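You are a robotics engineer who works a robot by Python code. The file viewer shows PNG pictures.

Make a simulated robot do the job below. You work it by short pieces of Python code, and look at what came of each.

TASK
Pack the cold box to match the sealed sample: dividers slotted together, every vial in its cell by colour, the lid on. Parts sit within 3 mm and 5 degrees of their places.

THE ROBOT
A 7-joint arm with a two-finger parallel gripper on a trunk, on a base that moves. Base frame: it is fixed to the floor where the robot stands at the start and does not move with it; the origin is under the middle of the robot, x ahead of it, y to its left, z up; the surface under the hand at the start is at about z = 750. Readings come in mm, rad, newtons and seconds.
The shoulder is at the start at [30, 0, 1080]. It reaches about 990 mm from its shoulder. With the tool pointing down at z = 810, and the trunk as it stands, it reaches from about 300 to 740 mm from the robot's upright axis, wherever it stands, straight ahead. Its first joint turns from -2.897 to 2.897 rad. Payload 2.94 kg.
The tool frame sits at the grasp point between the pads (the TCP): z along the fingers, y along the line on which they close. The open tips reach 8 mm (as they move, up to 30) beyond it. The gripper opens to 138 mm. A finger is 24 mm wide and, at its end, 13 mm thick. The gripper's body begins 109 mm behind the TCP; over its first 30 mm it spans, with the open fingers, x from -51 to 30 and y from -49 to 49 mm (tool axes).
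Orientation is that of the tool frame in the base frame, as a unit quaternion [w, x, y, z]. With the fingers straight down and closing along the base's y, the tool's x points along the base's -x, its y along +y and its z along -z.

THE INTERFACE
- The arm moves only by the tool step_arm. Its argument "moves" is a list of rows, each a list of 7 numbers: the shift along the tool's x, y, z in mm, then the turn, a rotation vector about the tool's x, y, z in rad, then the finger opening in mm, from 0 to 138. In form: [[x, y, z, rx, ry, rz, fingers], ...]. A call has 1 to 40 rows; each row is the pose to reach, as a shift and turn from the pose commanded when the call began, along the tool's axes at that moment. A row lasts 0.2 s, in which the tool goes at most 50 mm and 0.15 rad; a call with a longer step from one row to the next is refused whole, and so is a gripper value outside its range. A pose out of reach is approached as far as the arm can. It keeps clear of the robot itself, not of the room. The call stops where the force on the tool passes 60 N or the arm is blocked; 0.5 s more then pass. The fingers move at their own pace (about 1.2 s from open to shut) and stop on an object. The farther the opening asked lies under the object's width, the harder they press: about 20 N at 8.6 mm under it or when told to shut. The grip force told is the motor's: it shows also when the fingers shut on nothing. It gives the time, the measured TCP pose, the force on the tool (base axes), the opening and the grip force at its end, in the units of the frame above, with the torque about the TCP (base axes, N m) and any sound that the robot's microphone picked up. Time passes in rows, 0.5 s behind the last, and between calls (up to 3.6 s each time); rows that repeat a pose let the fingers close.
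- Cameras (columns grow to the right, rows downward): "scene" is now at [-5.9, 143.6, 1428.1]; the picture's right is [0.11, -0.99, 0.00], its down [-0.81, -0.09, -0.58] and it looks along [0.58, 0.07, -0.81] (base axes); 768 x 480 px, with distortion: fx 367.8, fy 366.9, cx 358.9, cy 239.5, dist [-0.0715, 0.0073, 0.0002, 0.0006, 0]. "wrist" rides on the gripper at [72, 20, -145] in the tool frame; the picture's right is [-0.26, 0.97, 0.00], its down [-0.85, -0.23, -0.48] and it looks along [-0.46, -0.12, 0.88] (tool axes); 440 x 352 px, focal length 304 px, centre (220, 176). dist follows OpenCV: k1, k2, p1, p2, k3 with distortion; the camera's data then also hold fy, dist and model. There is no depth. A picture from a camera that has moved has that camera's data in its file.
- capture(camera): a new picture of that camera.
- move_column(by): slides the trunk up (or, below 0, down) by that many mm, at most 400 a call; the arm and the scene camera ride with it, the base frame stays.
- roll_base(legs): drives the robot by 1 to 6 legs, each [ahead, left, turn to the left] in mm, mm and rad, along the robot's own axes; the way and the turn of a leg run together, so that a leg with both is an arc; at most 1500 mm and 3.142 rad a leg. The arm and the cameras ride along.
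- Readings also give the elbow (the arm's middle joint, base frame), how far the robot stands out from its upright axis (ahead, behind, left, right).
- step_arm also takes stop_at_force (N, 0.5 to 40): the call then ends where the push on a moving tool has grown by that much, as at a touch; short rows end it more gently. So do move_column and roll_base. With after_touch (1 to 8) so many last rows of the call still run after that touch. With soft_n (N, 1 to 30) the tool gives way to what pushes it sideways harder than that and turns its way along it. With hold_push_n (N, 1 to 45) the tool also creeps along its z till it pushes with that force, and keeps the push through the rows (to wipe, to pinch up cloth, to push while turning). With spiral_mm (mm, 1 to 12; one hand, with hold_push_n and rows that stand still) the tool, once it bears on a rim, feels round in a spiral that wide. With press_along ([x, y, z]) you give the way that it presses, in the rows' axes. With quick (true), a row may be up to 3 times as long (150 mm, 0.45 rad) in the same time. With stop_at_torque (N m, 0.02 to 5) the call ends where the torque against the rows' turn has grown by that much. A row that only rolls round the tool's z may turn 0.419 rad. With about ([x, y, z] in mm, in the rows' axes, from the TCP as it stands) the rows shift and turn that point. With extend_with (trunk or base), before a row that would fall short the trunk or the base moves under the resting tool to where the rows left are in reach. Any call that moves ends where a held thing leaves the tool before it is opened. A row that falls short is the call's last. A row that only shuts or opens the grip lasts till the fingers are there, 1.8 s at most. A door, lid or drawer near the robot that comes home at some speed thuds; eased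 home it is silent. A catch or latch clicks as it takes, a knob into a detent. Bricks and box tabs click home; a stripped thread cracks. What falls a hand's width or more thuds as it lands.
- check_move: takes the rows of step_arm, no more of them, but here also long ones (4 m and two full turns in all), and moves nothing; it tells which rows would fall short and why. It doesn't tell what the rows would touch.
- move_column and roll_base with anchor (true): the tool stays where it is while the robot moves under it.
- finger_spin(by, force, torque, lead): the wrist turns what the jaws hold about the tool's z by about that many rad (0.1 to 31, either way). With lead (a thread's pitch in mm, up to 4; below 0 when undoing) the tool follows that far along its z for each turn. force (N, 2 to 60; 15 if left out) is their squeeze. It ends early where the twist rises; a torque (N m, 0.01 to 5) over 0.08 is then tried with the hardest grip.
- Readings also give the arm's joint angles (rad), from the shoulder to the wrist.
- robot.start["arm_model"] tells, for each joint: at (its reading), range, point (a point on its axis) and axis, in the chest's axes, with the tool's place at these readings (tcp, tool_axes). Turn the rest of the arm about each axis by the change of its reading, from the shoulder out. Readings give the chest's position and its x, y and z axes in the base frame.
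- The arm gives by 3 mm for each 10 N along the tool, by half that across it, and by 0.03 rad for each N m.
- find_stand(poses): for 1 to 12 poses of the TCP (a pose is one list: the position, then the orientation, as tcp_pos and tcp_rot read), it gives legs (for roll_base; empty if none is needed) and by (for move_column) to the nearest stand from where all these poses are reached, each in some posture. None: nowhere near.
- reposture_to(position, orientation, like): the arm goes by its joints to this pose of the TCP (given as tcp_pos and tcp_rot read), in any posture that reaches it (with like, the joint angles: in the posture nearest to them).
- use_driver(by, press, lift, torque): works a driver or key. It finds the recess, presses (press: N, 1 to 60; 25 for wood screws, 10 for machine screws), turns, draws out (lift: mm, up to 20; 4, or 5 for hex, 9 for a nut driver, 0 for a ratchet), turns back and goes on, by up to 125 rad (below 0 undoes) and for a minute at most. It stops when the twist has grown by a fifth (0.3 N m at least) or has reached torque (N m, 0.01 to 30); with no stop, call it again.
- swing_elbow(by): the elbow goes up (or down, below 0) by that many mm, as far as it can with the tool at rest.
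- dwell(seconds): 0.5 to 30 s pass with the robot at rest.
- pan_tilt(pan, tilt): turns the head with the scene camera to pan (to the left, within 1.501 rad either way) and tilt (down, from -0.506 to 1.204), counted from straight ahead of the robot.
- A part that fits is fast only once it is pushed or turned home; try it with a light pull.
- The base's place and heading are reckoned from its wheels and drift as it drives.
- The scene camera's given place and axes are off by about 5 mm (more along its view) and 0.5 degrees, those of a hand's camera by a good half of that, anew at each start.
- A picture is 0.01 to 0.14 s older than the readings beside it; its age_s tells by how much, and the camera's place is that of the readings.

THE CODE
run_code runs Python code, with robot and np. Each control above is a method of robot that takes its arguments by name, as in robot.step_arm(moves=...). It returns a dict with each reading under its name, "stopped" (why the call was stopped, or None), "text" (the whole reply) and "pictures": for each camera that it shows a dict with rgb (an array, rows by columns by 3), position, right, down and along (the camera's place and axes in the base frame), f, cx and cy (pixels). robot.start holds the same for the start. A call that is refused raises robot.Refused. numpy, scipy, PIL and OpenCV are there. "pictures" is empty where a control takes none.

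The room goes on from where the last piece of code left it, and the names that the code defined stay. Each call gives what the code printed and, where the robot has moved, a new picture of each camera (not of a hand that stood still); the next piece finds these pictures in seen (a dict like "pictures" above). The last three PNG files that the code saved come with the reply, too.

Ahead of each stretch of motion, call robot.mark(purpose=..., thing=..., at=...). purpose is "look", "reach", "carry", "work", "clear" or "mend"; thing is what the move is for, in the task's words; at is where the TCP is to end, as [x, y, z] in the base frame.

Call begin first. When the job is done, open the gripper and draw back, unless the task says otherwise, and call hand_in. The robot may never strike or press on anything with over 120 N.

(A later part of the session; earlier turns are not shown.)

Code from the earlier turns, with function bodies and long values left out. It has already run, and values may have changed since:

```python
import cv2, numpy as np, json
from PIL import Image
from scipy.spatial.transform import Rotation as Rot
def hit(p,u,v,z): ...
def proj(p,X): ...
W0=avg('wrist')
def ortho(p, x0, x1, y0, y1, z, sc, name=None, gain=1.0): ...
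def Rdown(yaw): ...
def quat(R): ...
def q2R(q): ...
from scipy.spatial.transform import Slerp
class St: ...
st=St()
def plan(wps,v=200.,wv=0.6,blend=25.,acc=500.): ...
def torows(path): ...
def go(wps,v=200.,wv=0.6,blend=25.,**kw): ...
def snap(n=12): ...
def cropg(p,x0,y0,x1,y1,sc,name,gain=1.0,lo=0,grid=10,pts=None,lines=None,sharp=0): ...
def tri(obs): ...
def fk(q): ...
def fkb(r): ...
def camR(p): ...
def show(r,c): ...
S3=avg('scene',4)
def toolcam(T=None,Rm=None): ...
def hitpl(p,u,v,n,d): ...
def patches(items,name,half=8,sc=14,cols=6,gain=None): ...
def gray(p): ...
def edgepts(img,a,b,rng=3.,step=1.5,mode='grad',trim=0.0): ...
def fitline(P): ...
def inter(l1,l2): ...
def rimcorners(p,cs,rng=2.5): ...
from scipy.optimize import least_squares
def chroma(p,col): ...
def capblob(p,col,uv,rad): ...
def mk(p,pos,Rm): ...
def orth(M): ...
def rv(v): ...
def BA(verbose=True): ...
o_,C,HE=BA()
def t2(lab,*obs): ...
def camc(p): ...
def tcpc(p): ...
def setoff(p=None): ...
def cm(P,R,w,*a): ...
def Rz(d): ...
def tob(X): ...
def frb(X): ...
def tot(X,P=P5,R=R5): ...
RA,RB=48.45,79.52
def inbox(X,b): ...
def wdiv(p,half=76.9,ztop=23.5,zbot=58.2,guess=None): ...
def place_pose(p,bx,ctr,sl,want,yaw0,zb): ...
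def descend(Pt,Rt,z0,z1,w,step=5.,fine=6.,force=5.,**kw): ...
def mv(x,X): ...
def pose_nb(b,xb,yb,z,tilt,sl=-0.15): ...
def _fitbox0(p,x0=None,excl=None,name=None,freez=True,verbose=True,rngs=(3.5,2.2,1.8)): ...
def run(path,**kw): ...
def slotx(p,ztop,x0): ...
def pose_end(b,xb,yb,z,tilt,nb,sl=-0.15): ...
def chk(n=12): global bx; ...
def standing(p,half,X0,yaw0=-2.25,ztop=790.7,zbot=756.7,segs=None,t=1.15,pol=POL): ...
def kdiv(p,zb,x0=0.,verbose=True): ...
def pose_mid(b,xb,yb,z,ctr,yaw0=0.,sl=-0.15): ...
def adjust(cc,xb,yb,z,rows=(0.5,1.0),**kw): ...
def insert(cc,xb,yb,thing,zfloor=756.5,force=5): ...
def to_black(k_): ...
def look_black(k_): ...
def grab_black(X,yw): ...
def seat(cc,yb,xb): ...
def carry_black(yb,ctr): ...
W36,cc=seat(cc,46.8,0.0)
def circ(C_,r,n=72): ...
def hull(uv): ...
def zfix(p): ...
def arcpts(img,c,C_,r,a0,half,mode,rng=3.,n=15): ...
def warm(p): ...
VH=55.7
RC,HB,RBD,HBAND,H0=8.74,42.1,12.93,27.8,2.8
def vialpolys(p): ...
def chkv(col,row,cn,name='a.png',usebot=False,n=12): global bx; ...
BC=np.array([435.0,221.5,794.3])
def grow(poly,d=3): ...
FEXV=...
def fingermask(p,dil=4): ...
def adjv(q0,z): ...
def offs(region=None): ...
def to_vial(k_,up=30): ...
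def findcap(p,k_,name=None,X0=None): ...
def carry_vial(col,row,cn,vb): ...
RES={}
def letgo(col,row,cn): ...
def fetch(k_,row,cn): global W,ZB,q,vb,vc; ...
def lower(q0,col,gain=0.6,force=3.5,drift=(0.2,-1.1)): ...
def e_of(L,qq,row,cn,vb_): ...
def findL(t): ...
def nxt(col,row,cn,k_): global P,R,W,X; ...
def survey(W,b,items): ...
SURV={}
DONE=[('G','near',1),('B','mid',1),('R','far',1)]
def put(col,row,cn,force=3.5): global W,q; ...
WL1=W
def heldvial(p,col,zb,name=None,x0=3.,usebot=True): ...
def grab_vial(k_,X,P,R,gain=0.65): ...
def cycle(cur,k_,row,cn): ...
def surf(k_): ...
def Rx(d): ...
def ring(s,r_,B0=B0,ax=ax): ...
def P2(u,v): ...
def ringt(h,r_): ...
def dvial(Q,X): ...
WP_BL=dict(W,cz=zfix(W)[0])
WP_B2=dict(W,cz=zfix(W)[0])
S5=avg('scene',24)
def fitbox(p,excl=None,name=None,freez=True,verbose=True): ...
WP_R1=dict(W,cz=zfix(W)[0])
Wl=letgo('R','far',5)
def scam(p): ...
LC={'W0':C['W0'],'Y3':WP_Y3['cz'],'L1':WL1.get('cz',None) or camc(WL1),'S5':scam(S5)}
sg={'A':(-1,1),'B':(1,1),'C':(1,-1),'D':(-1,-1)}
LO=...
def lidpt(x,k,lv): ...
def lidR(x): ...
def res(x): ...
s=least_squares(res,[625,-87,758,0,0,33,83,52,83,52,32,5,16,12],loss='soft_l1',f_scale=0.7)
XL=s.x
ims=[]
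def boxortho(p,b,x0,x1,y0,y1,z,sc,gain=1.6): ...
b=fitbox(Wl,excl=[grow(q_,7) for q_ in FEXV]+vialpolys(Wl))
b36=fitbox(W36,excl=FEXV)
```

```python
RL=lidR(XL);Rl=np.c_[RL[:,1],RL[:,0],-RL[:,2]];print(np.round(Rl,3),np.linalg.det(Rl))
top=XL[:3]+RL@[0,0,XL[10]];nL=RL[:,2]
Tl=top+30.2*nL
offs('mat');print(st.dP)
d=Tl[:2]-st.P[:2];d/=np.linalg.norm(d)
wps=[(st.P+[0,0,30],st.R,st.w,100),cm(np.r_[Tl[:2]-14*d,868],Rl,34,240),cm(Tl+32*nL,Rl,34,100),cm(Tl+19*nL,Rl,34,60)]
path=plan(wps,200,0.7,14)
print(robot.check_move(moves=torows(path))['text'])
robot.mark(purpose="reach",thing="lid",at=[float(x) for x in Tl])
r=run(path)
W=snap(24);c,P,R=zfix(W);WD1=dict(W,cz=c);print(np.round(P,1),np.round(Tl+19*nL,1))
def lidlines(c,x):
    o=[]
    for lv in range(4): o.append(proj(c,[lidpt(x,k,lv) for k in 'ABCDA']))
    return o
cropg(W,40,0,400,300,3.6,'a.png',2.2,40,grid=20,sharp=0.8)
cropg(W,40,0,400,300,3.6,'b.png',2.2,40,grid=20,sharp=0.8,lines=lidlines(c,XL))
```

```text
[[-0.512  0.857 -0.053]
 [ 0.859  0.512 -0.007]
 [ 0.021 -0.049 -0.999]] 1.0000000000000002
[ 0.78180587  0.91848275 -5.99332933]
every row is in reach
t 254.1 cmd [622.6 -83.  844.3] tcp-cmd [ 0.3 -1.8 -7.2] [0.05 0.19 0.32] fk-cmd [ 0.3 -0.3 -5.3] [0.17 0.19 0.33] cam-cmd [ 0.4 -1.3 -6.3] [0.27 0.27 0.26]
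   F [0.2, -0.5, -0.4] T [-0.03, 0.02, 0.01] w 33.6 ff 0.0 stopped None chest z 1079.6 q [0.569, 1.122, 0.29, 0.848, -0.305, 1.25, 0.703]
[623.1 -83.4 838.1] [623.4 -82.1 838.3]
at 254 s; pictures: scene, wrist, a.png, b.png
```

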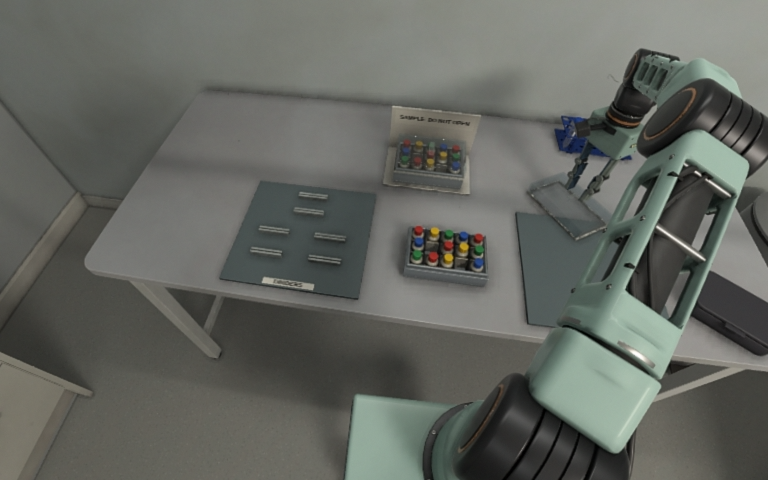

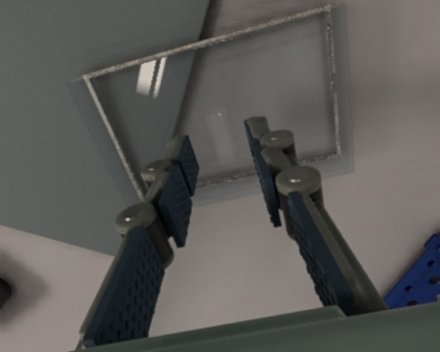

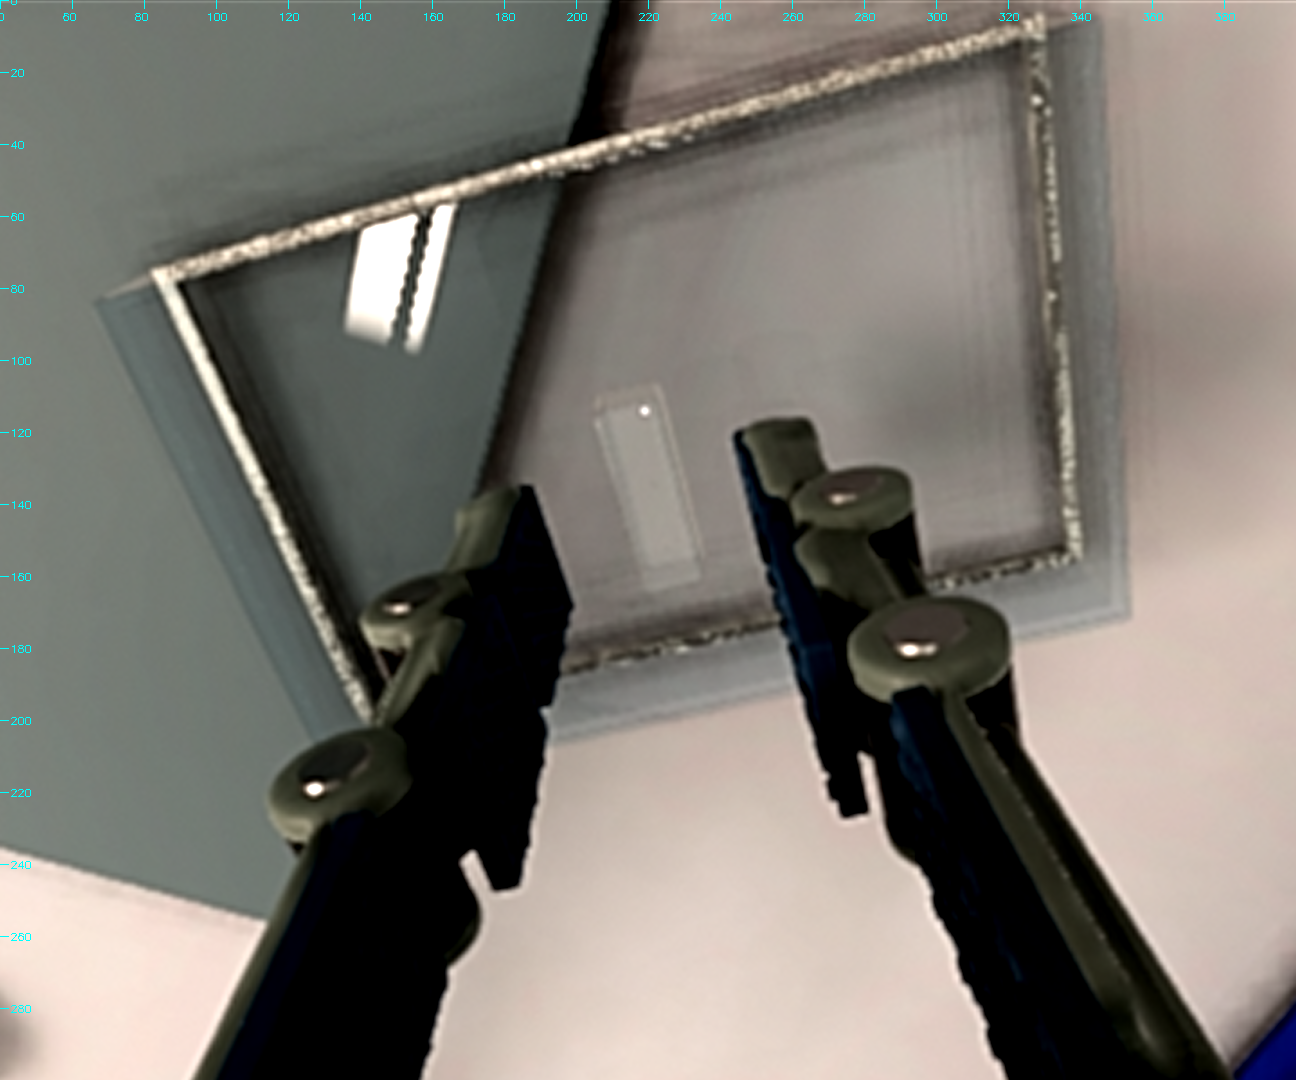

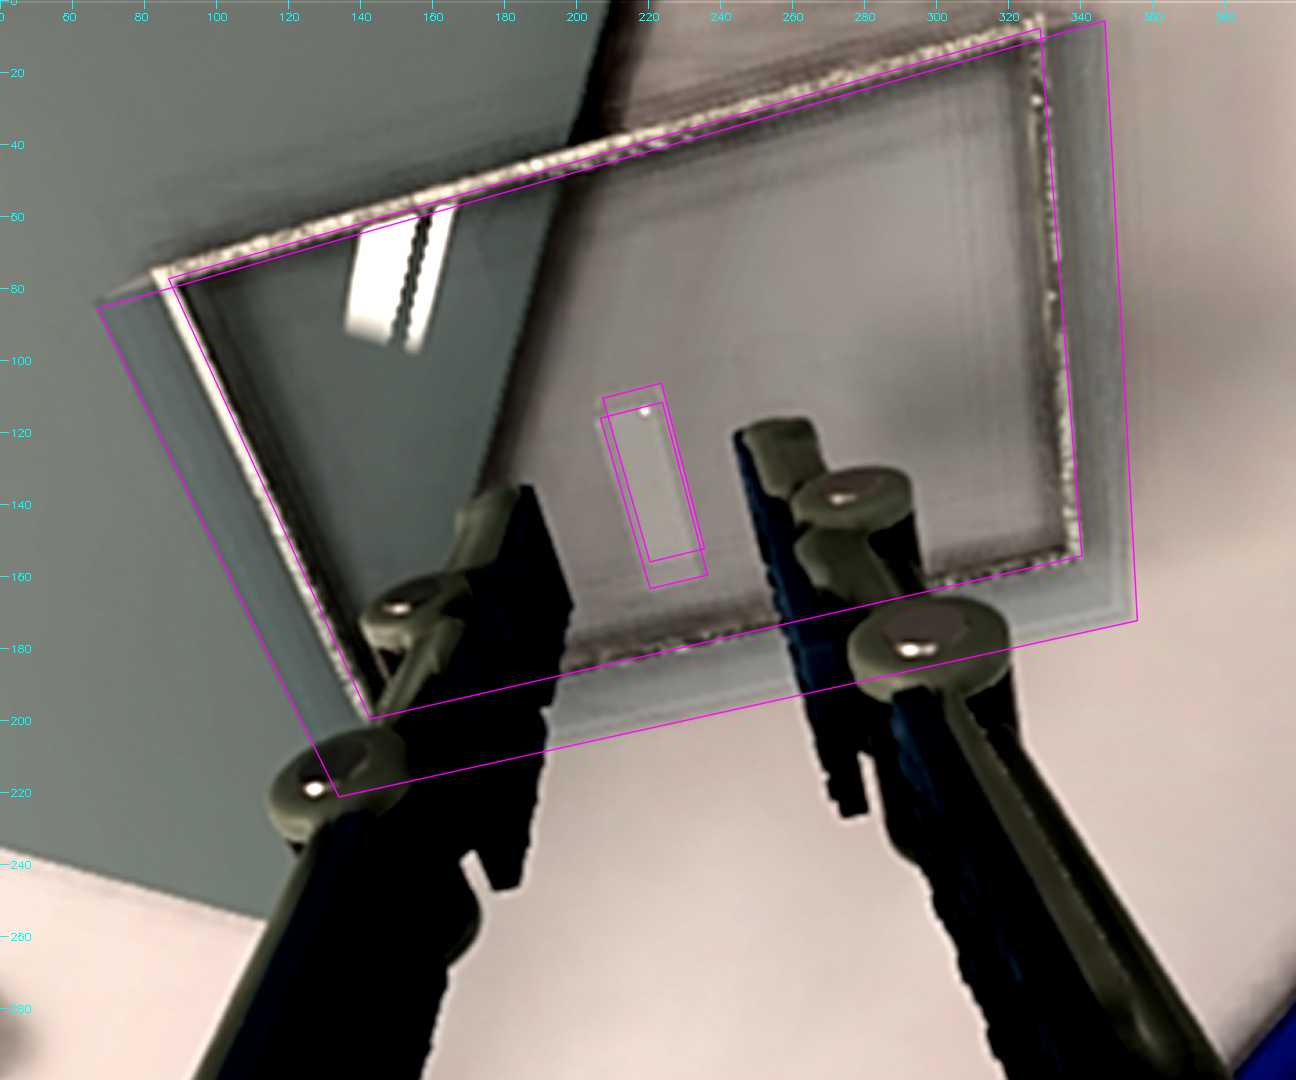

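```python
def lidcorn(x,g,lv):
    L,S_,L2,S2_,H=g;q=np.array([[a*(L,L2)[lv],b*(S_,S2_)[lv],H*lv] for a,b in(sg[k] for k in 'ABCD')]);return x[:3]+q@lidR(x).T
def lidedges(p,c,x,g,rng,excl=None,sides=None):
    gi=gray(p);fm=fingermask(p);fm=cv2.dilate(fm.astype(np.uint8),np.ones((5,5),np.uint8))>0
    if excl is not None:
        m=np.zeros(gi.shape,np.uint8)
        for poly in excl: cv2.fillPoly(m,[np.round(np.array(poly)).astype(np.int32)],1)
        fm|=m>0
    gs=cv2.GaussianBlur(gi,(0,0),0.9);out=[];camL=(c['position']-x[:3])@lidR(x)
    for lv in(0,1):
        cs=proj(c,lidcorn(x,g,lv))
        for i in range(4):
            if sides is not None and (lv,i) not in sides: continue
            # top edges only where they are the outline
            off=[camL[1]-g[3],camL[0]-g[2],-camL[1]-g[3],-camL[0]-g[2]][i]
            if lv==1 and off>-45: continue
            e=edgepts(gs if lv==0 else gi,cs[i],cs[(i+1)%4],rng if lv==0 else min(rng,2.5),mode='ridge' if lv==0 else 'grad',trim=5)
            e=e[(e[:,0]>3)&(e[:,0]<436)&(e[:,1]>2)&(e[:,1]<349)]
            e=e[~fm[np.round(e[:,1]).astype(int),np.round(e[:,0]).astype(int)]]
            if len(e)>5: out.append((lv,i,e))
    return out
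def lidres(c,x,g,E):
    cs=[proj(c,lidcorn(x,g,lv)) for lv in(0,1)];o=[]
    for lv,i,e in E:
        t=cs[lv][(i+1)%4]-cs[lv][i];n=np.array([-t[1],t[0]])/np.linalg.norm(t);o.append((e-cs[lv][i])@n)
    return o
V=[(WD1,WD1['cz']),(WP_Y3,WP_Y3['cz']),(WL1,LC['L1']),(WP_R1,WP_R1['cz']),(WP_BL,WP_BL['cz']),(W0,C['W0']),(WP_B2,WP_B2['cz'])]
x=XL[:6].copy();g=XL[6:11].copy();dv=np.zeros((len(V),4))
def xv(x,d): return x+np.r_[d[:3],0,0,d[3]]
for rng in(4,2.5,2):
    Es=[lidedges(p,c,xv(x,d),g,rng) for (p,c),d in zip(V,dv)]
    def res(z):
        x,g,dv=z[:6],z[6:11],z[11:].reshape(-1,4)
        return np.r_[np.concatenate([np.concatenate(lidres(c,xv(x,d),g,E)) for (p,c),d,E in zip(V,dv,Es)])*0.3,(dv/[1,1,0.8,0.2]).ravel()*0.15]
    s=least_squares(res,np.r_[x,g,dv.ravel()],loss='cauchy',f_scale=0.15);x,g,dv=s.x[:6],s.x[6:11],s.x[11:].reshape(-1,4)
print(np.round(x,2),np.round(g,2));print(np.round(dv,2))
for (p,c),d,E in zip(V,dv,Es): print([(lv,i,len(e),round(float(np.median(r_)),2)) for (lv,i,e),r_ in zip(E,lidres(c,xv(x,d),g,E))])
LG=g.copy();X1=xv(x,dv[0]);print(np.round(lidcorn(X1,LG,0),1))
c,P,R=zfix(WD1);print('top centre in tool',np.round((X1[:3]+lidR(X1)@[0,0,LG[4]]-P)@R,2),'turn',np.round(np.degrees(Rot.from_matrix(R.T@np.c_[lidR(X1)[:,1],lidR(X1)[:,0],-lidR(X1)[:,2]]).as_rotvec()),2))
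cropg(WD1,40,0,400,240,3.6,'a.png',2.2,40,grid=20,sharp=0.8,pts=np.vstack([e for _,_,e in Es[0]]))
```

```text
[618.93 -82.78 760.2    1.54   2.79  30.65] [84.5  53.58 84.88 53.85 29.08]
[[-0.41  0.47  0.21  0.02]
 [ 1.68 -0.48 -0.42  0.04]
 [ 0.89 -0.39 -0.69  0.12]
 [-4.51  2.82  8.01 -0.03]
 [ 0.06 -1.32 -0.24 -0.1 ]
 [-0.51  0.1   0.8  -0.04]
 [-0.04  0.53  0.3  -0.  ]]
[(0, 0, 163, -0.0), (0, 1, 74, 0.2), (0, 2, 19, -0.62), (0, 3, 85, -0.09), (1, 1, 105, -0.06), (1, 2, 127, 0.0), (1, 3, 95, 0.09)]
[(0, 0, 89, 0.09), (0, 1, 56, 0.03), (0, 2, 43, 0.15), (0, 3, 51, 0.02), (1, 1, 16, -0.37), (1, 2, 90, 0.08)]
[(0, 0, 85, 0.01), (0, 2, 54, 0.04), (0, 3, 34, -0.01), (1, 2, 75, -0.01)]
[(0, 0, 69, -0.0), (0, 2, 25, 2.28), (0, 3, 30, 0.01), (1, 2, 80, -0.05)]
[(0, 0, 94, -0.0), (0, 1, 11, 0.4), (0, 2, 24, 0.09), (0, 3, 36, 0.2), (1, 1, 26, -0.25), (1, 3, 24, -0.18)]
[(0, 0, 58, 0.01), (0, 1, 17, -0.36), (0, 2, 26, -0.26), (0, 3, 39, -0.03), (1, 1, 36, -0.01), (1, 2, 57, 0.11)]
[(0, 0, 30, -0.1), (0, 2, 29, -0.73), (0, 3, 48, 0.02), (1, 2, 32, 0.09)]
[[ 518.7  -79.3  766. ]
 [ 663.8    6.9  757.7]
 [ 718.4  -85.3  754.9]
 [ 573.3 -171.5  763.1]]
top centre in tool [ 1.28  0.47 48.74] turn [-0.05  0.2   0.4 ]
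at 254 s; pictures: a.png
```

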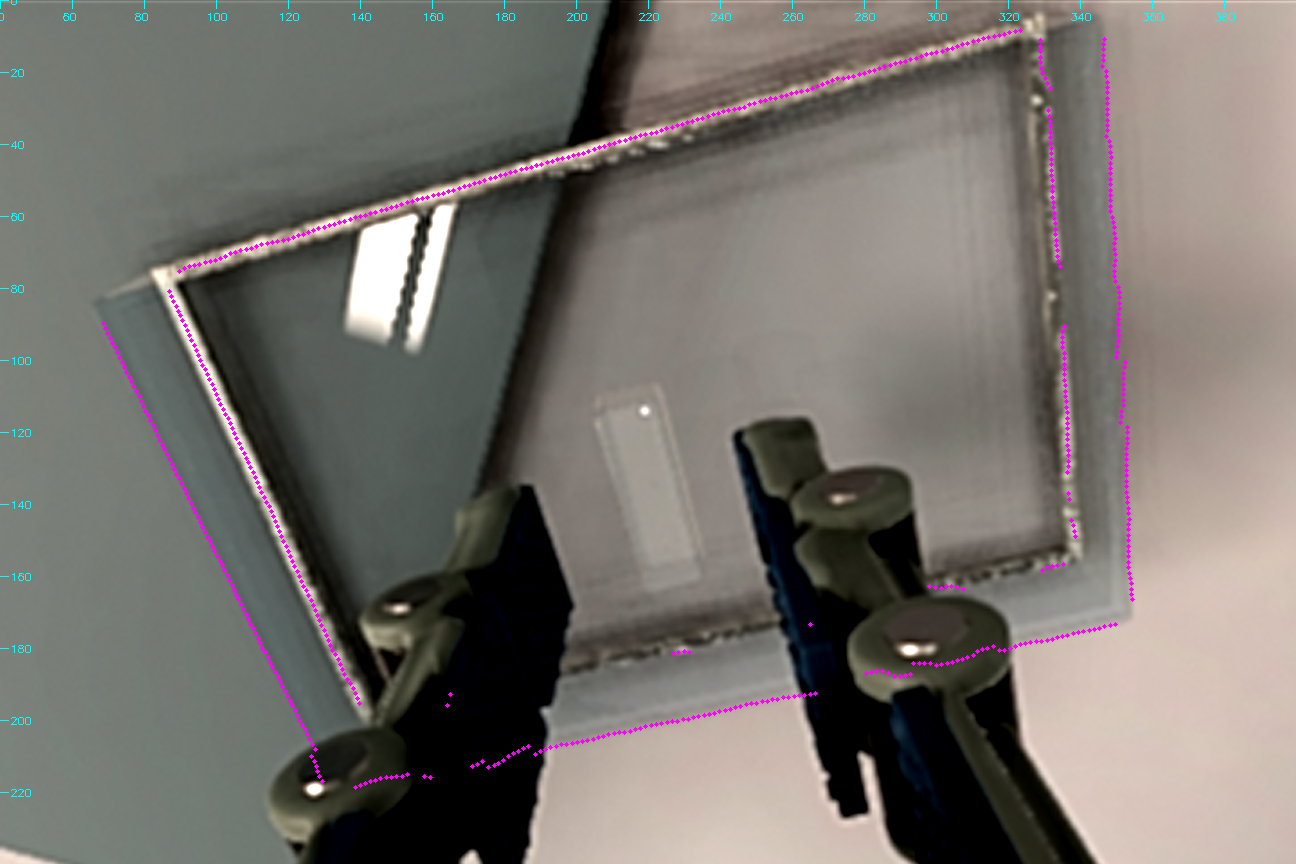

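```python
st.dP=P-st.P;st.dR=R@st.R.T
Rn=st.R@rv(np.radians([0,0,0.3]))
d=R@[0.8,0.3,18.4]
robot.mark(purpose="reach",thing="lid",at=[float(x) for x in P+d])
r=run([(st.P+d*f,Rn,w) for f,w in((0.25,26.),(0.5,23.),(0.75,22.),(0.9,22.),(1,22.))],stop_at_force=3)
W=snap(24);c,P,R=zfix(W)
def fitlid(p,c,x0,excl=None,sides=None,name=None,rngs=(3,2),wt=0.15,verbose=True):
    x=np.array(x0,float)
    for rng in rngs:
        E=lidedges(p,c,x,LG,rng,excl,sides)
        s=least_squares(lambda z:np.r_[np.concatenate(lidres(c,z,LG,E))*0.3,(z[3:5]-x0[3:5])*wt],x,loss='cauchy',f_scale=0.15);x=s.x
    if verbose: print('lid',np.round(x,2),[(lv,i,len(e),round(float(np.median(r_)),2)) for (lv,i,e),r_ in zip(E,lidres(c,x,LG,E))])
    if name: cropg(p,30,0,410,260,3.4,name,2.0,30,grid=20,sharp=0.8,pts=np.vstack([e for _,_,e in E]))
    return x
def lidtool(x,P,R):
    Rq=lidR(x);t=(x[:3]+Rq@[0,0,LG[4]]-P)@R;a=np.degrees(Rot.from_matrix(R.T@np.c_[Rq[:,1],Rq[:,0],-Rq[:,2]]).as_rotvec());print('top centre in tool',np.round(t,2),'turn',np.round(a,2));return t,a
X2=fitlid(W,c,X1,excl=[grow(q_,8) for q_ in FEXV],name='a.png');lidtool(X2,P,R)
```

```text
t 255.8 cmd [621.4 -82.3 825.9] tcp-cmd [-0.6 -0.  -6.6] [0.11 0.29 0.16] fk-cmd [ 1.   1.8 -5.8] [0.18 0.18 0.37] cam-cmd [ 0.2 -0.7 -5.6] [0.26 0.37 0.25]
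   F [0.8, -0.1, 0.6] T [0.0, 0.02, 0.03] w 21.2 ff 0.1 stopped None chest z 1079.6 q [0.565, 1.141, 0.283, 0.866, -0.305, 1.213, 0.714]
lid [617.88 -83.53 761.08   1.83   3.3   30.55] [(0, 0, 176, 0.01), (0, 1, 75, 0.15), (0, 2, 8, -0.82), (0, 3, 81, 0.06), (1, 1, 112, -0.07), (1, 2, 44, 0.05), (1, 3, 101, -0.08)]
top centre in tool [-1.17 -0.6  29.96] turn [0.36 0.45 0.2 ]
at 256 s; pictures: scene, wrist, a.png
```

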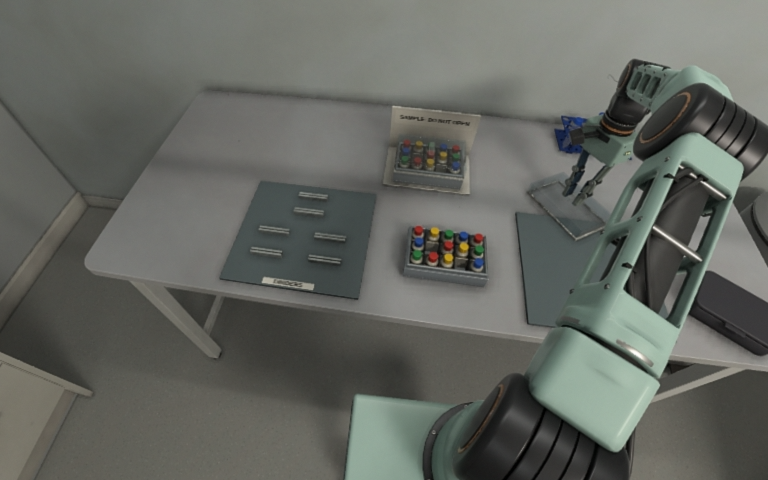

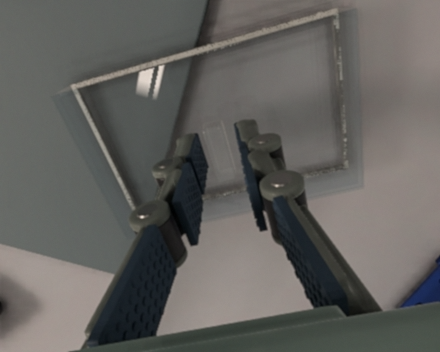

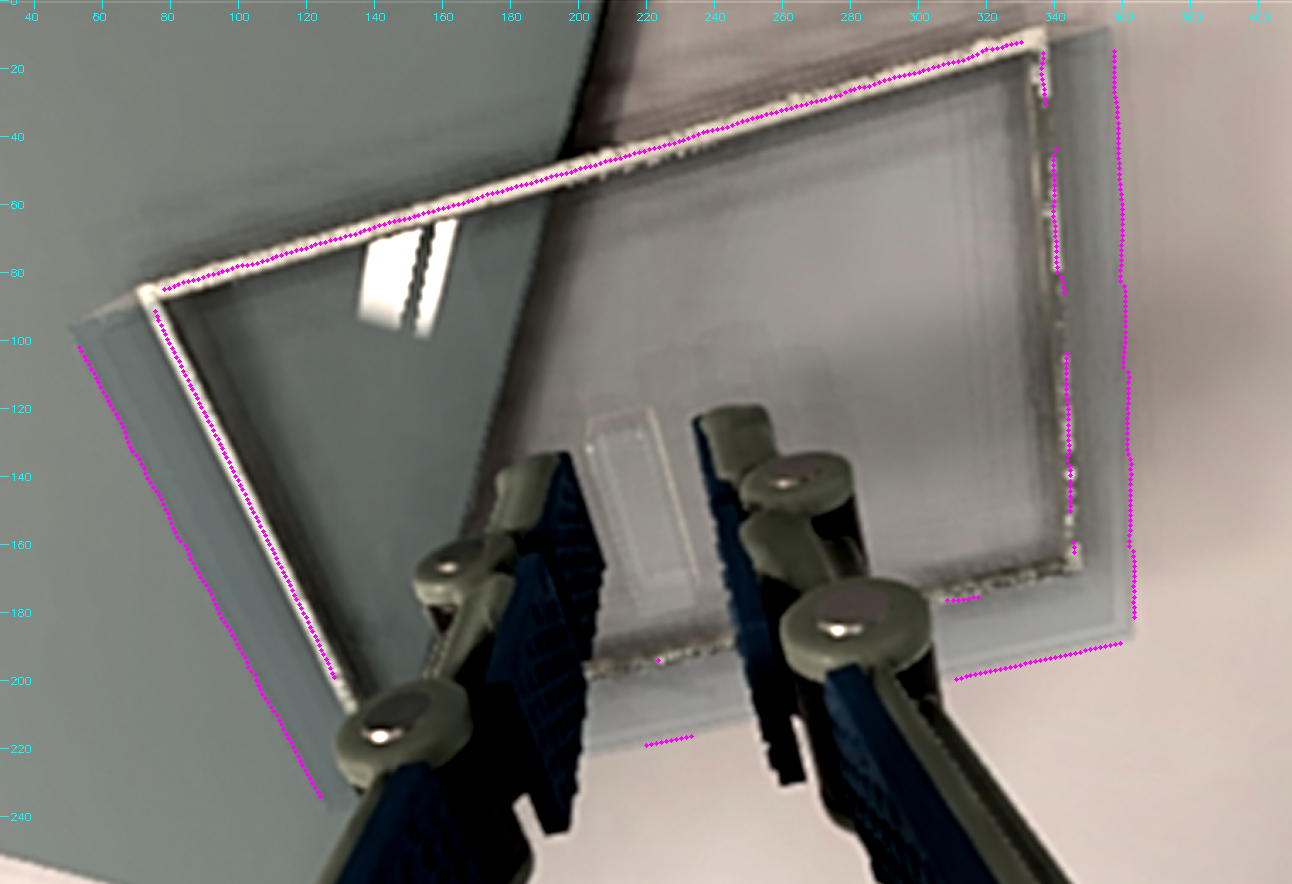

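```python
WD2=dict(W,cz=c)
r=run([(st.P,st.R,0.)]);print(r['text'][:400])
W=snap(24);c,P,R=zfix(W);WD3=dict(W,cz=c)
X3=fitlid(W,c,X2,excl=[grow(q_,8) for q_ in FEXV],name='a.png');t3,a3=lidtool(X3,P,R)
```

```text
t 256.6 cmd [621.4 -82.3 825.9] tcp-cmd [-0.6 -0.  -6.6] [0.11 0.29 0.16] fk-cmd [ 1.   1.8 -5.9] [0.18 0.18 0.37] cam-cmd [ 0.2 -0.7 -5.7] [0.26 0.38 0.25]
   F [0.8, -0.8, -0.3] T [0.03, 0.0, -0.01] w 12.1 ff 19.5 stopped None chest z 1079.5 q [0.565, 1.141, 0.283, 0.866, -0.305, 1.213, 0.714]
    mean force [0.02, 0.06, 0.32]
time_s: 256.6
tcp_pos: [620.8, -82.3, 819.3]
tcp_rot: [-0.022, 0.495, 0.869, -0.017]
ft_force: [0.8, -0.8, -0.3]
mean force: [0.02, 0.06, 0.32]
wrist_torque: [0.03, 0.0, -0.01]
width: 12.1
finger_force: 19.5
joint angles: [0.565, 1.141, 0.283, 0.866, -0.305, 1.213, 0.714]
elbow: [320.7, 37.0, 1199.4]
joints allow a turn about the tool's z of: [2.618, -4.014]
trunk travel left (down, up): [-300.0, 
lid [618.63 -83.09 761.04   1.87   3.31  30.75] [(0, 0, 177, 0.0), (0, 1, 93, 0.26), (0, 2, 17, -0.27), (0, 3, 81, 0.08), (1, 1, 113, -0.05), (1, 2, 45, 0.04), (1, 3, 99, -0.09)]
top centre in tool [-1.2   0.29 29.86] turn [ 0.37  0.47 -0.  ]
at 257 s; pictures: scene, wrist, a.png
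```

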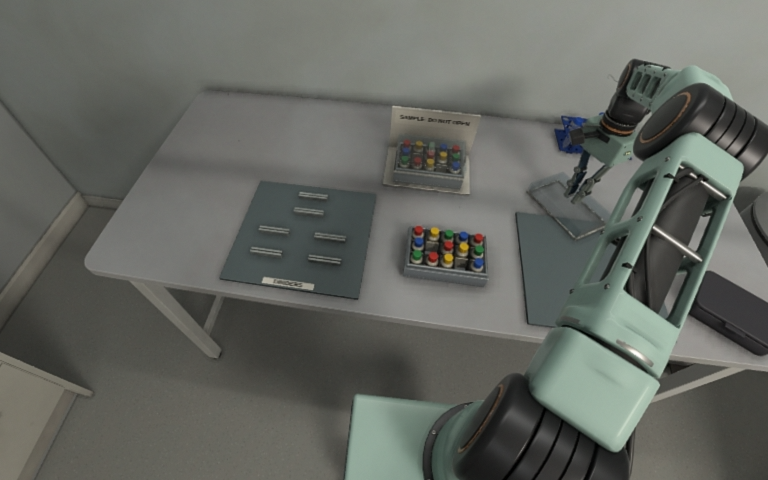

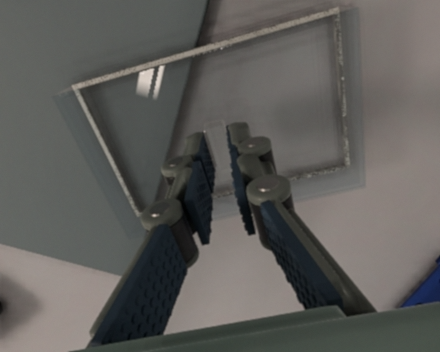

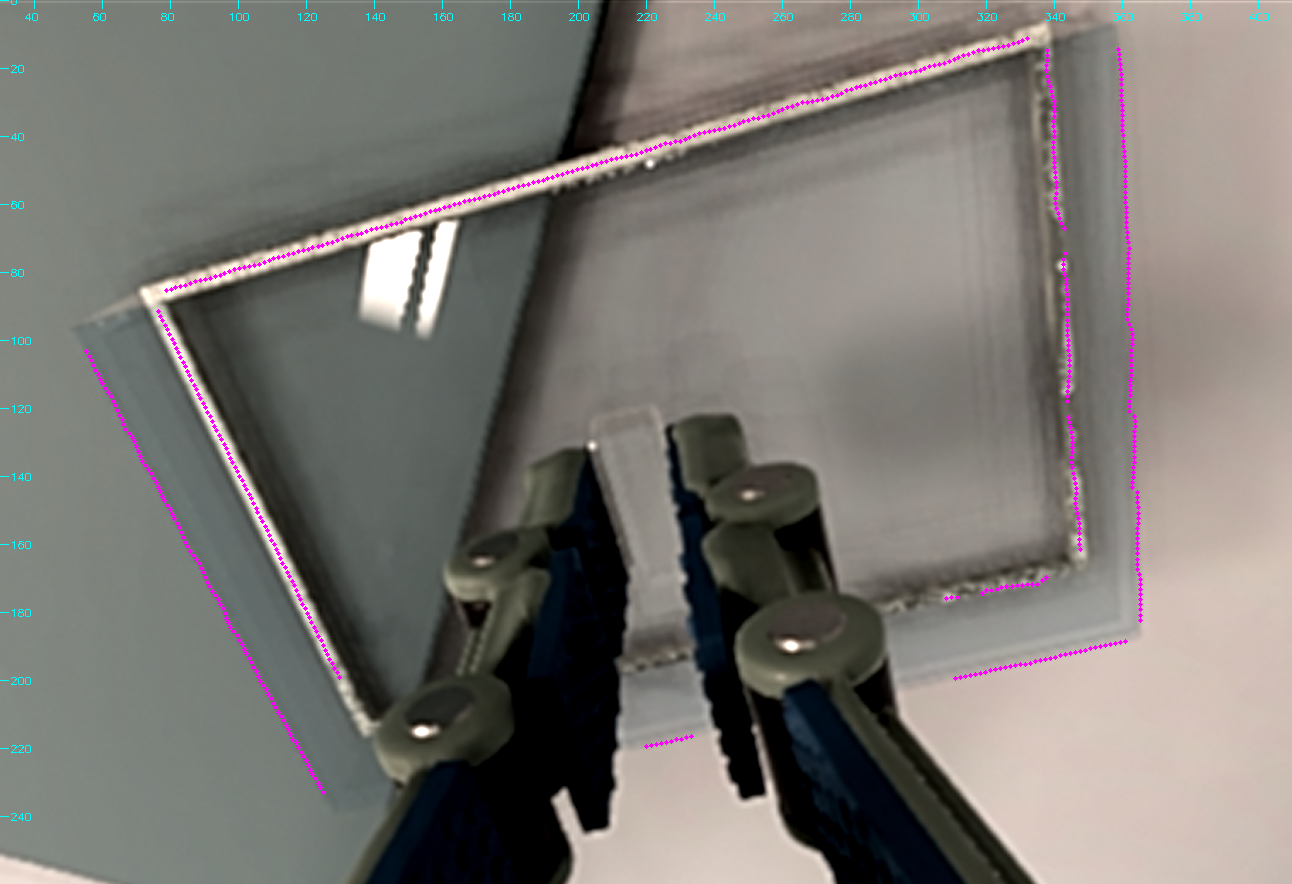

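```python
offs('box');print(st.dP,np.degrees(Rot.from_matrix(st.dR).as_rotvec()))
aL=np.radians([0.15,0.3,0.0]);tL=np.array([-1.2,0.29,29.86]);HBOT=LG[4]+5.0
Rt=Rdown(-2.3)@rv(aL).T
def lidtcp(zb,xy=(435.4,222.0)): return np.r_[xy,zb+HBOT]-Rt@tL
Ph=lidtcp(799.5);print(Ph)
d=Ph[:2]-st.P[:2];d/=np.linalg.norm(d)
wps=[(st.P+[0,0,30],st.R,0.,80),(st.P+np.r_[20*d,68],Slerp([0,1],Rot.from_matrix([st.R,st.dR.T@Rt]))(0.08).as_matrix(),0.,130),cm(np.r_[Ph[:2]-5*d,894],Rt,0.,190),cm(Ph+[0,0,17],Rt,0.,70),cm(Ph,Rt,0.,35)]
path=plan(wps,190,0.55,16,350.)
for P_,R_,w_ in path:
    Pm=P_+st.dP;cc=Pm+np.array([[a*54,b*85,63.9] for a in(-1,1) for b in(-1,1)])@(st.dR@R_).T;print(np.round(Pm),round(cc[:,2].min(),1),round(cc[:,1].max()))
print(robot.check_move(moves=torows(path))['text'])
```

```text
[ 0.749338    1.20757274 -6.14770064] [0.2530781  0.00576735 0.19009332]
[434.02999033 221.68656481 863.42847076]
[622. -81. 828.] 758.9 8
[622. -81. 843.] 774.0 9
[619. -77. 859.] 790.4 14
[613. -67. 880.] 811.5 26
[601. -47. 888.] 820.0 48
[582. -16. 889.] 821.2 81
[563.  15. 890.] 822.4 114
[543.  46. 890.] 823.7 146
[524.  77. 891.] 824.9 177
[505. 108. 892.] 826.2 206
[486. 138. 892.] 827.4 235
[467. 169. 893.] 828.7 263
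[449. 198. 894.] 829.5 288
[438. 215. 893.] 828.6 303
[435. 221. 883.] 818.6 308
[434. 222. 876.] 811.4 309
[434. 222. 869.] 804.7 309
[434. 222. 863.] 799.0 309
every row is in reach
at 257 s; pictures: scene, wrist
```

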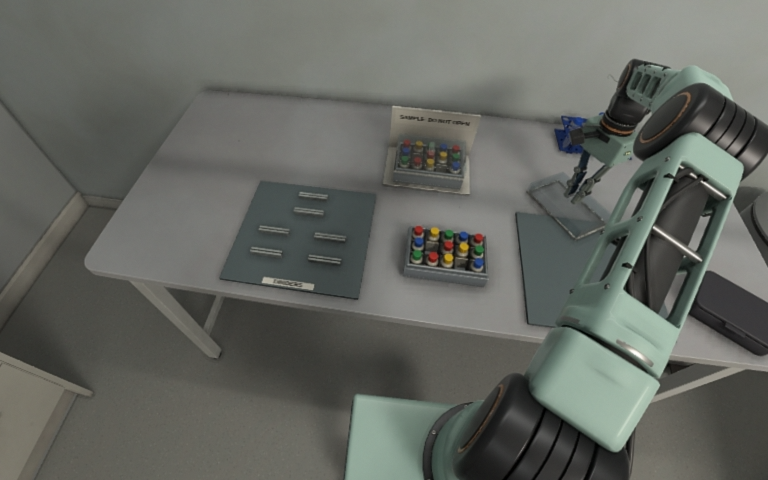

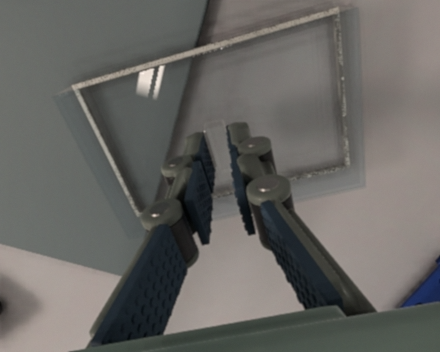

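```python
wps=wps[:3]+[cm(lidtcp(818.),Rt,0.,60)]
path=plan(wps,190,0.55,16,350.)
robot.mark(purpose="carry",thing="lid",at=[float(x) for x in lidtcp(786.5)])
r=run(path)
W=snap(24);c,P,R=zfix(W);WD4=dict(W,cz=c);print(np.round(P,1))
cropg(W,30,0,410,260,3.4,'a.png',1.7,10,grid=20,sharp=0.8)
```

```text
t 260.0 cmd [433.3 220.5 888.1] tcp-cmd [ 2.7 -0.8 -8.6] [-0.01 -0.03  0.08] fk-cmd [ 1.8 -0.4 -6.7] [-0.04 -0.06 -0.  ] cam-cmd [ 2.3 -0.7 -6.3] [-0.06  0.12  0.  ]
   F [0.2, 0.1, -1.9] T [0.01, 0.01, 0.04] w 12.1 ff 20.0 stopped None chest z 1079.4 q [0.52, 0.426, 0.63, 2.107, -0.386, 0.714, 0.41]
[435.3 220.1 881. ]
at 260 s; pictures: scene, wrist, a.png
```

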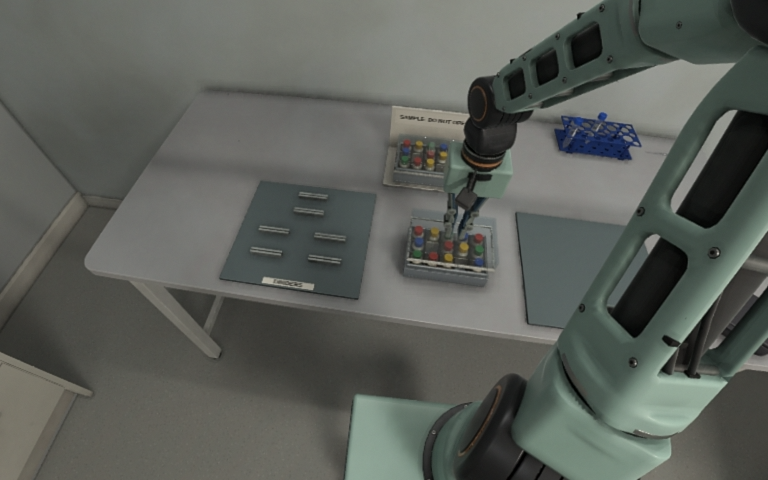

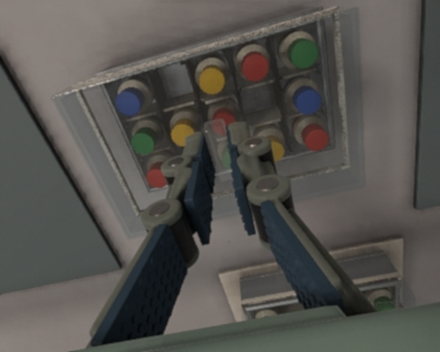

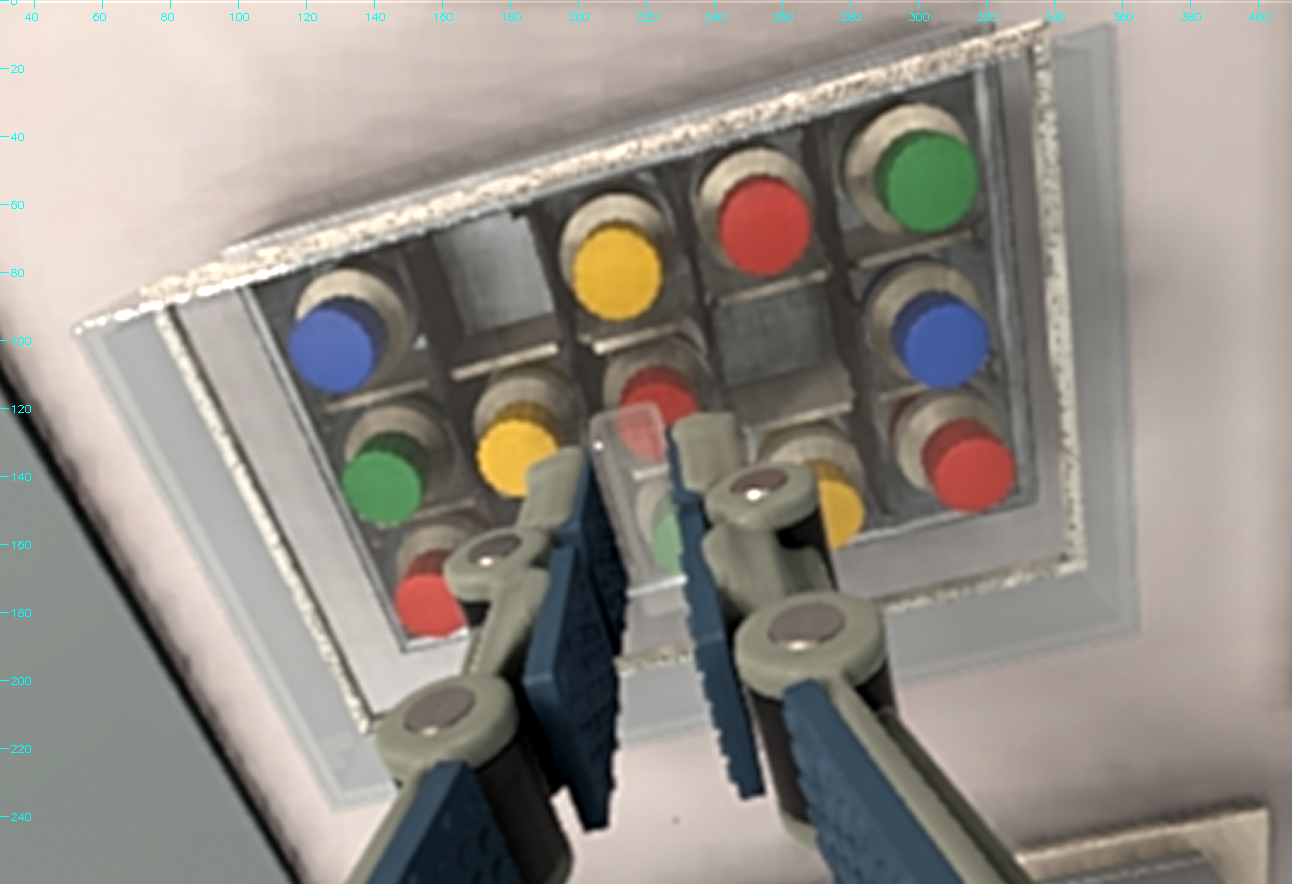

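```python
VOFF={k_:np.median([o for o,ob in v if ob<24],0) for k_,v in SURV.items()};VOFF[('far',5)]=RES[('far',5)]
VPOS={(row,cn):(col,np.array([{'far':31.1,'mid':0,'near':-31.1}[row],(3-cn)*31.1])+VOFF[(row,cn)]) for col,row,cn in DONE}
FX0=[np.array(q_,np.float32) for q_ in ([[183,135],[203,128],[216,180],[212,246],[160,352],[85,352],[138,205],[158,160]],[[226,122],[252,118],[272,140],[293,185],[380,320],[300,320],[245,238],[232,180]])]
TABP=np.array([[201,119],[226,114],[238,172],[212,178]],np.float32)
def boxbycaps(p,c,b0,name=None,verbose=True):
    b=np.array(b0,float);ch={col:chroma(p,col) for col in 'RGBY'};g=gray(p);tot=p['rgbf'].sum(2)+15
    Wd=lambda b,xy:Rz(b[2])@np.r_[xy,0]+[b[0],b[1],756.4+b[3]-BC[2]]
    for rng in(4,2,2):
        E=[]
        for k_,(col,xy) in VPOS.items():
            X=Wd(b,xy);a0=np.arctan2(*(c['position']-X)[1::-1])
            for im,h,a,hf,md in((ch[col]*tot,VH,a0+np.pi,85,'fall'),(g if col!='Y' else ch[col],HB,a0,70,'abs')):
                e=arcpts(im,c,X+[0,0,h],RC,a,hf,md,rng)
                e=np.array([q_ for q_ in e if all(cv2.pointPolygonTest(f,(float(q_[0]),float(q_[1])),True)<-4 for f in FX0+[TABP])]).reshape(-1,2)
                if len(e)>7: E.append((k_,h,e))
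        def res(b):
            o=[]
            for k_,h,e in E:
                X=Wd(b,VPOS[k_][1]);o.append(np.linalg.norm(np.array([hit(c,*q_,X[2]+h)[:2] for q_ in e])-X[:2],axis=1)-RC-b[4]*(h==VH)-b[5]*(h==HB))
            return np.r_[np.concatenate(o),b[4:]*1.0]
        s=least_squares(res,np.r_[b[:4],0,0],loss='cauchy',f_scale=0.35);b=s.x
    if verbose: print('box by caps',np.round(b,2),len(E),'rms',round(float(np.median(abs(s.fun))),2))
    if name: cropg(p,30,0,410,260,3.4,name,1.7,10,grid=20,sharp=0.8,pts=np.vstack([e for _,_,e in E]))
    return b[:4]
def lidpose0(P,R,t,a):
    Rq=R@rv(np.radians(a));Rq=np.c_[Rq[:,1],Rq[:,0],-Rq[:,2]];yaw=np.degrees(np.arctan2(Rq[1,0],Rq[0,0]));e=np.degrees(Rot.from_matrix(Rz(-yaw)@Rq).as_rotvec())
    return np.r_[P+R@t-Rq@[0,0,LG[4]],e[0],e[1],yaw]
b4=boxbycaps(W,c,[435.4,222,-2.3,794.3],'a.png')
X4=fitlid(W,c,lidpose0(P,R,t3,a3),excl=[grow(q_,4) for q_ in FX0],name='b.png');t4,a4=lidtool(X4,P,R)
def rel(X,b):
    q=inbox(X[:3]-lidR(X)@[0,0,5.],b)[0];cs=inbox(lidcorn(X,LG,0)-lidR(X)@[0,0,5.],b)
    print('lid bottom centre in box',np.round(q[:2],2),'over rim %.2f'%(q[2]-b[3]),'yaw %.2f'%(X[5]-90-b[2]),'corner heights',np.round(cs[:,2]-b[3],1));return np.r_[q[:2],q[2]-b[3],X[5]-90-b[2]]
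e4=rel(X4,b4)
bb=_fitbox0(W,b4,excl=[grow(q_,4) for q_ in FX0]+vialpolys(W)+[np.array([[0,0],[440,0],[345,18],[70,100]])],rngs=(2,1.8))
```

```text
box by caps [435.82 221.21  -2.21 794.09  -0.04  -0.2 ] 16 rms 0.14
lid [435.36 219.62 822.62   0.07   0.    87.74] [(0, 0, 168, -0.09), (0, 1, 94, 1.16), (0, 2, 41, -0.09), (0, 3, 86, 0.19), (1, 1, 114, -0.16), (1, 2, 48, -0.69), (1, 3, 99, -0.02)]
top centre in tool [ 0.02 -0.39 29.34] turn [-0.17  0.27 -0.23]
lid bottom centre in box [-0.41 -1.61] over rim 23.53 yaw -0.05 corner heights [23.6 23.6 23.5 23.5]
box [435.96 221.    -2.06 794.64] [(0, None), (46, 0.01), (19, 0.05), (28, 0.04)]
at 260 s; pictures: a.png, b.png
```

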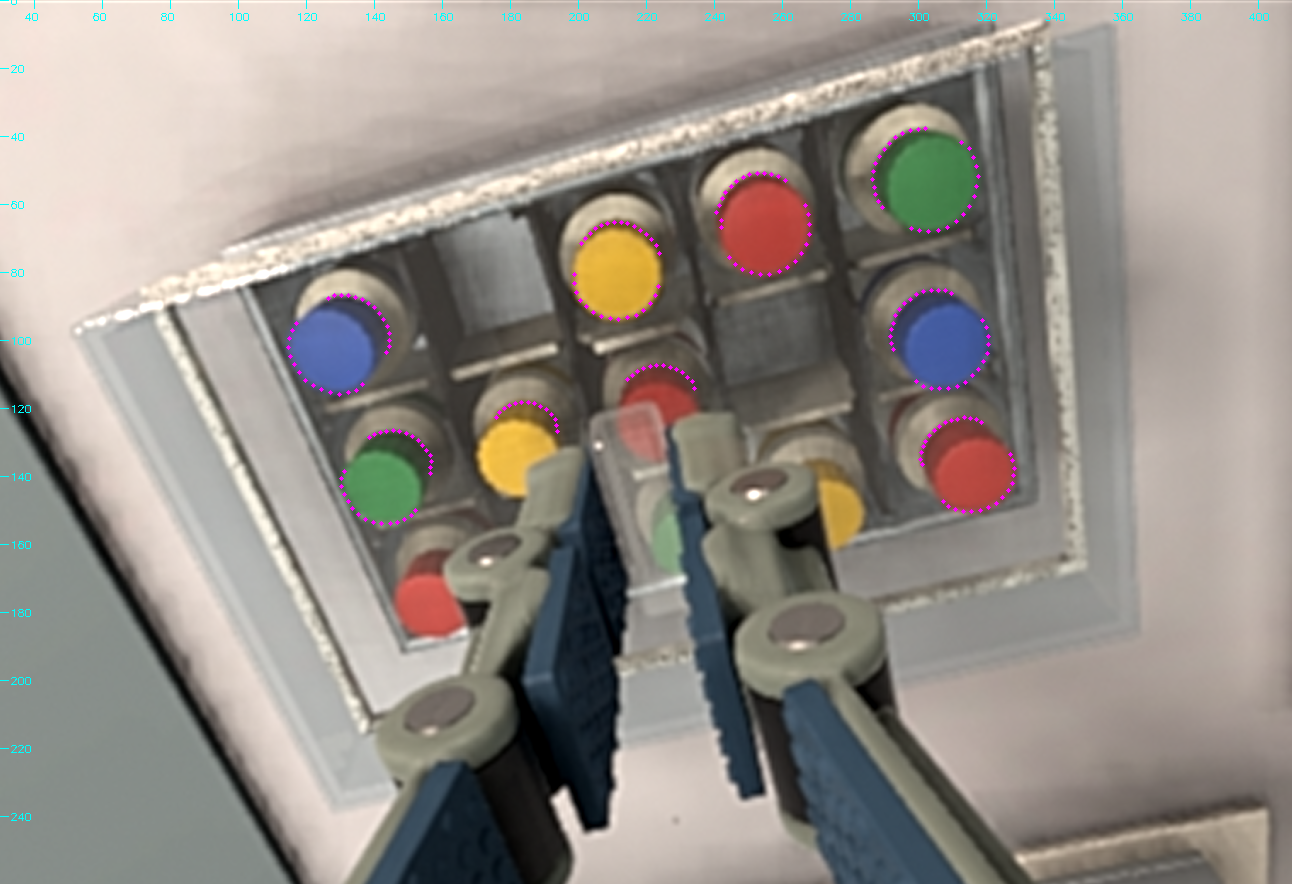

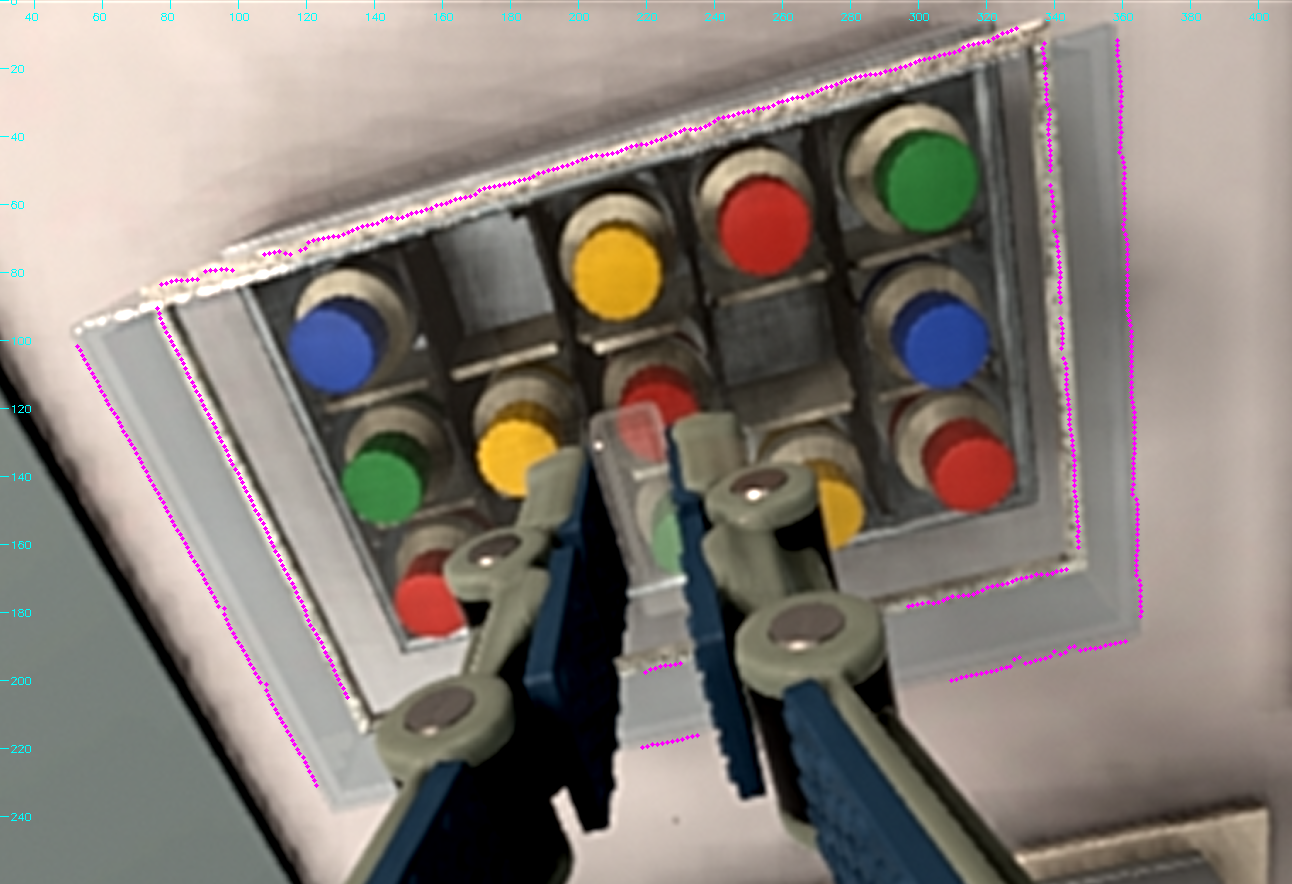

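```python
def four(p,name,gain,lo,lines=None):
    ims=[cropg(p,x0,y0,x0+50,y0+40,12,None,gain,lo,grid=10,sharp=0.6,lines=lines) for x0,y0 in((45,70),(318,0),(112,200),(322,152))]
    Image.fromarray(np.vstack([np.hstack(ims[:2]),np.hstack(ims[2:])])).save(name)
c3=WD3['cz']
cl=lambda c,x,lv:proj(c,lidcorn(x,LG,lv)[[0,1,2,3,0]])
four(WD3,'a.png',3.0,60,[cl(c3,X3,0),cl(c3,X3,1)])
P4,R4=zfix(WD4)[1:];X4b=lidpose0(P4,R4,t3,a3)
four(WD4,'b.png',3.0,70,[cl(c,X4b,0),cl(c,X4b,1)])
rel(X4b,b4)
```

```text
lid bottom centre in box [ 0.69 -1.26] over rim 23.02 yaw -0.28 corner heights [24.1 22.5 22.  23.6]
at 260 s; pictures: a.png, b.png
```

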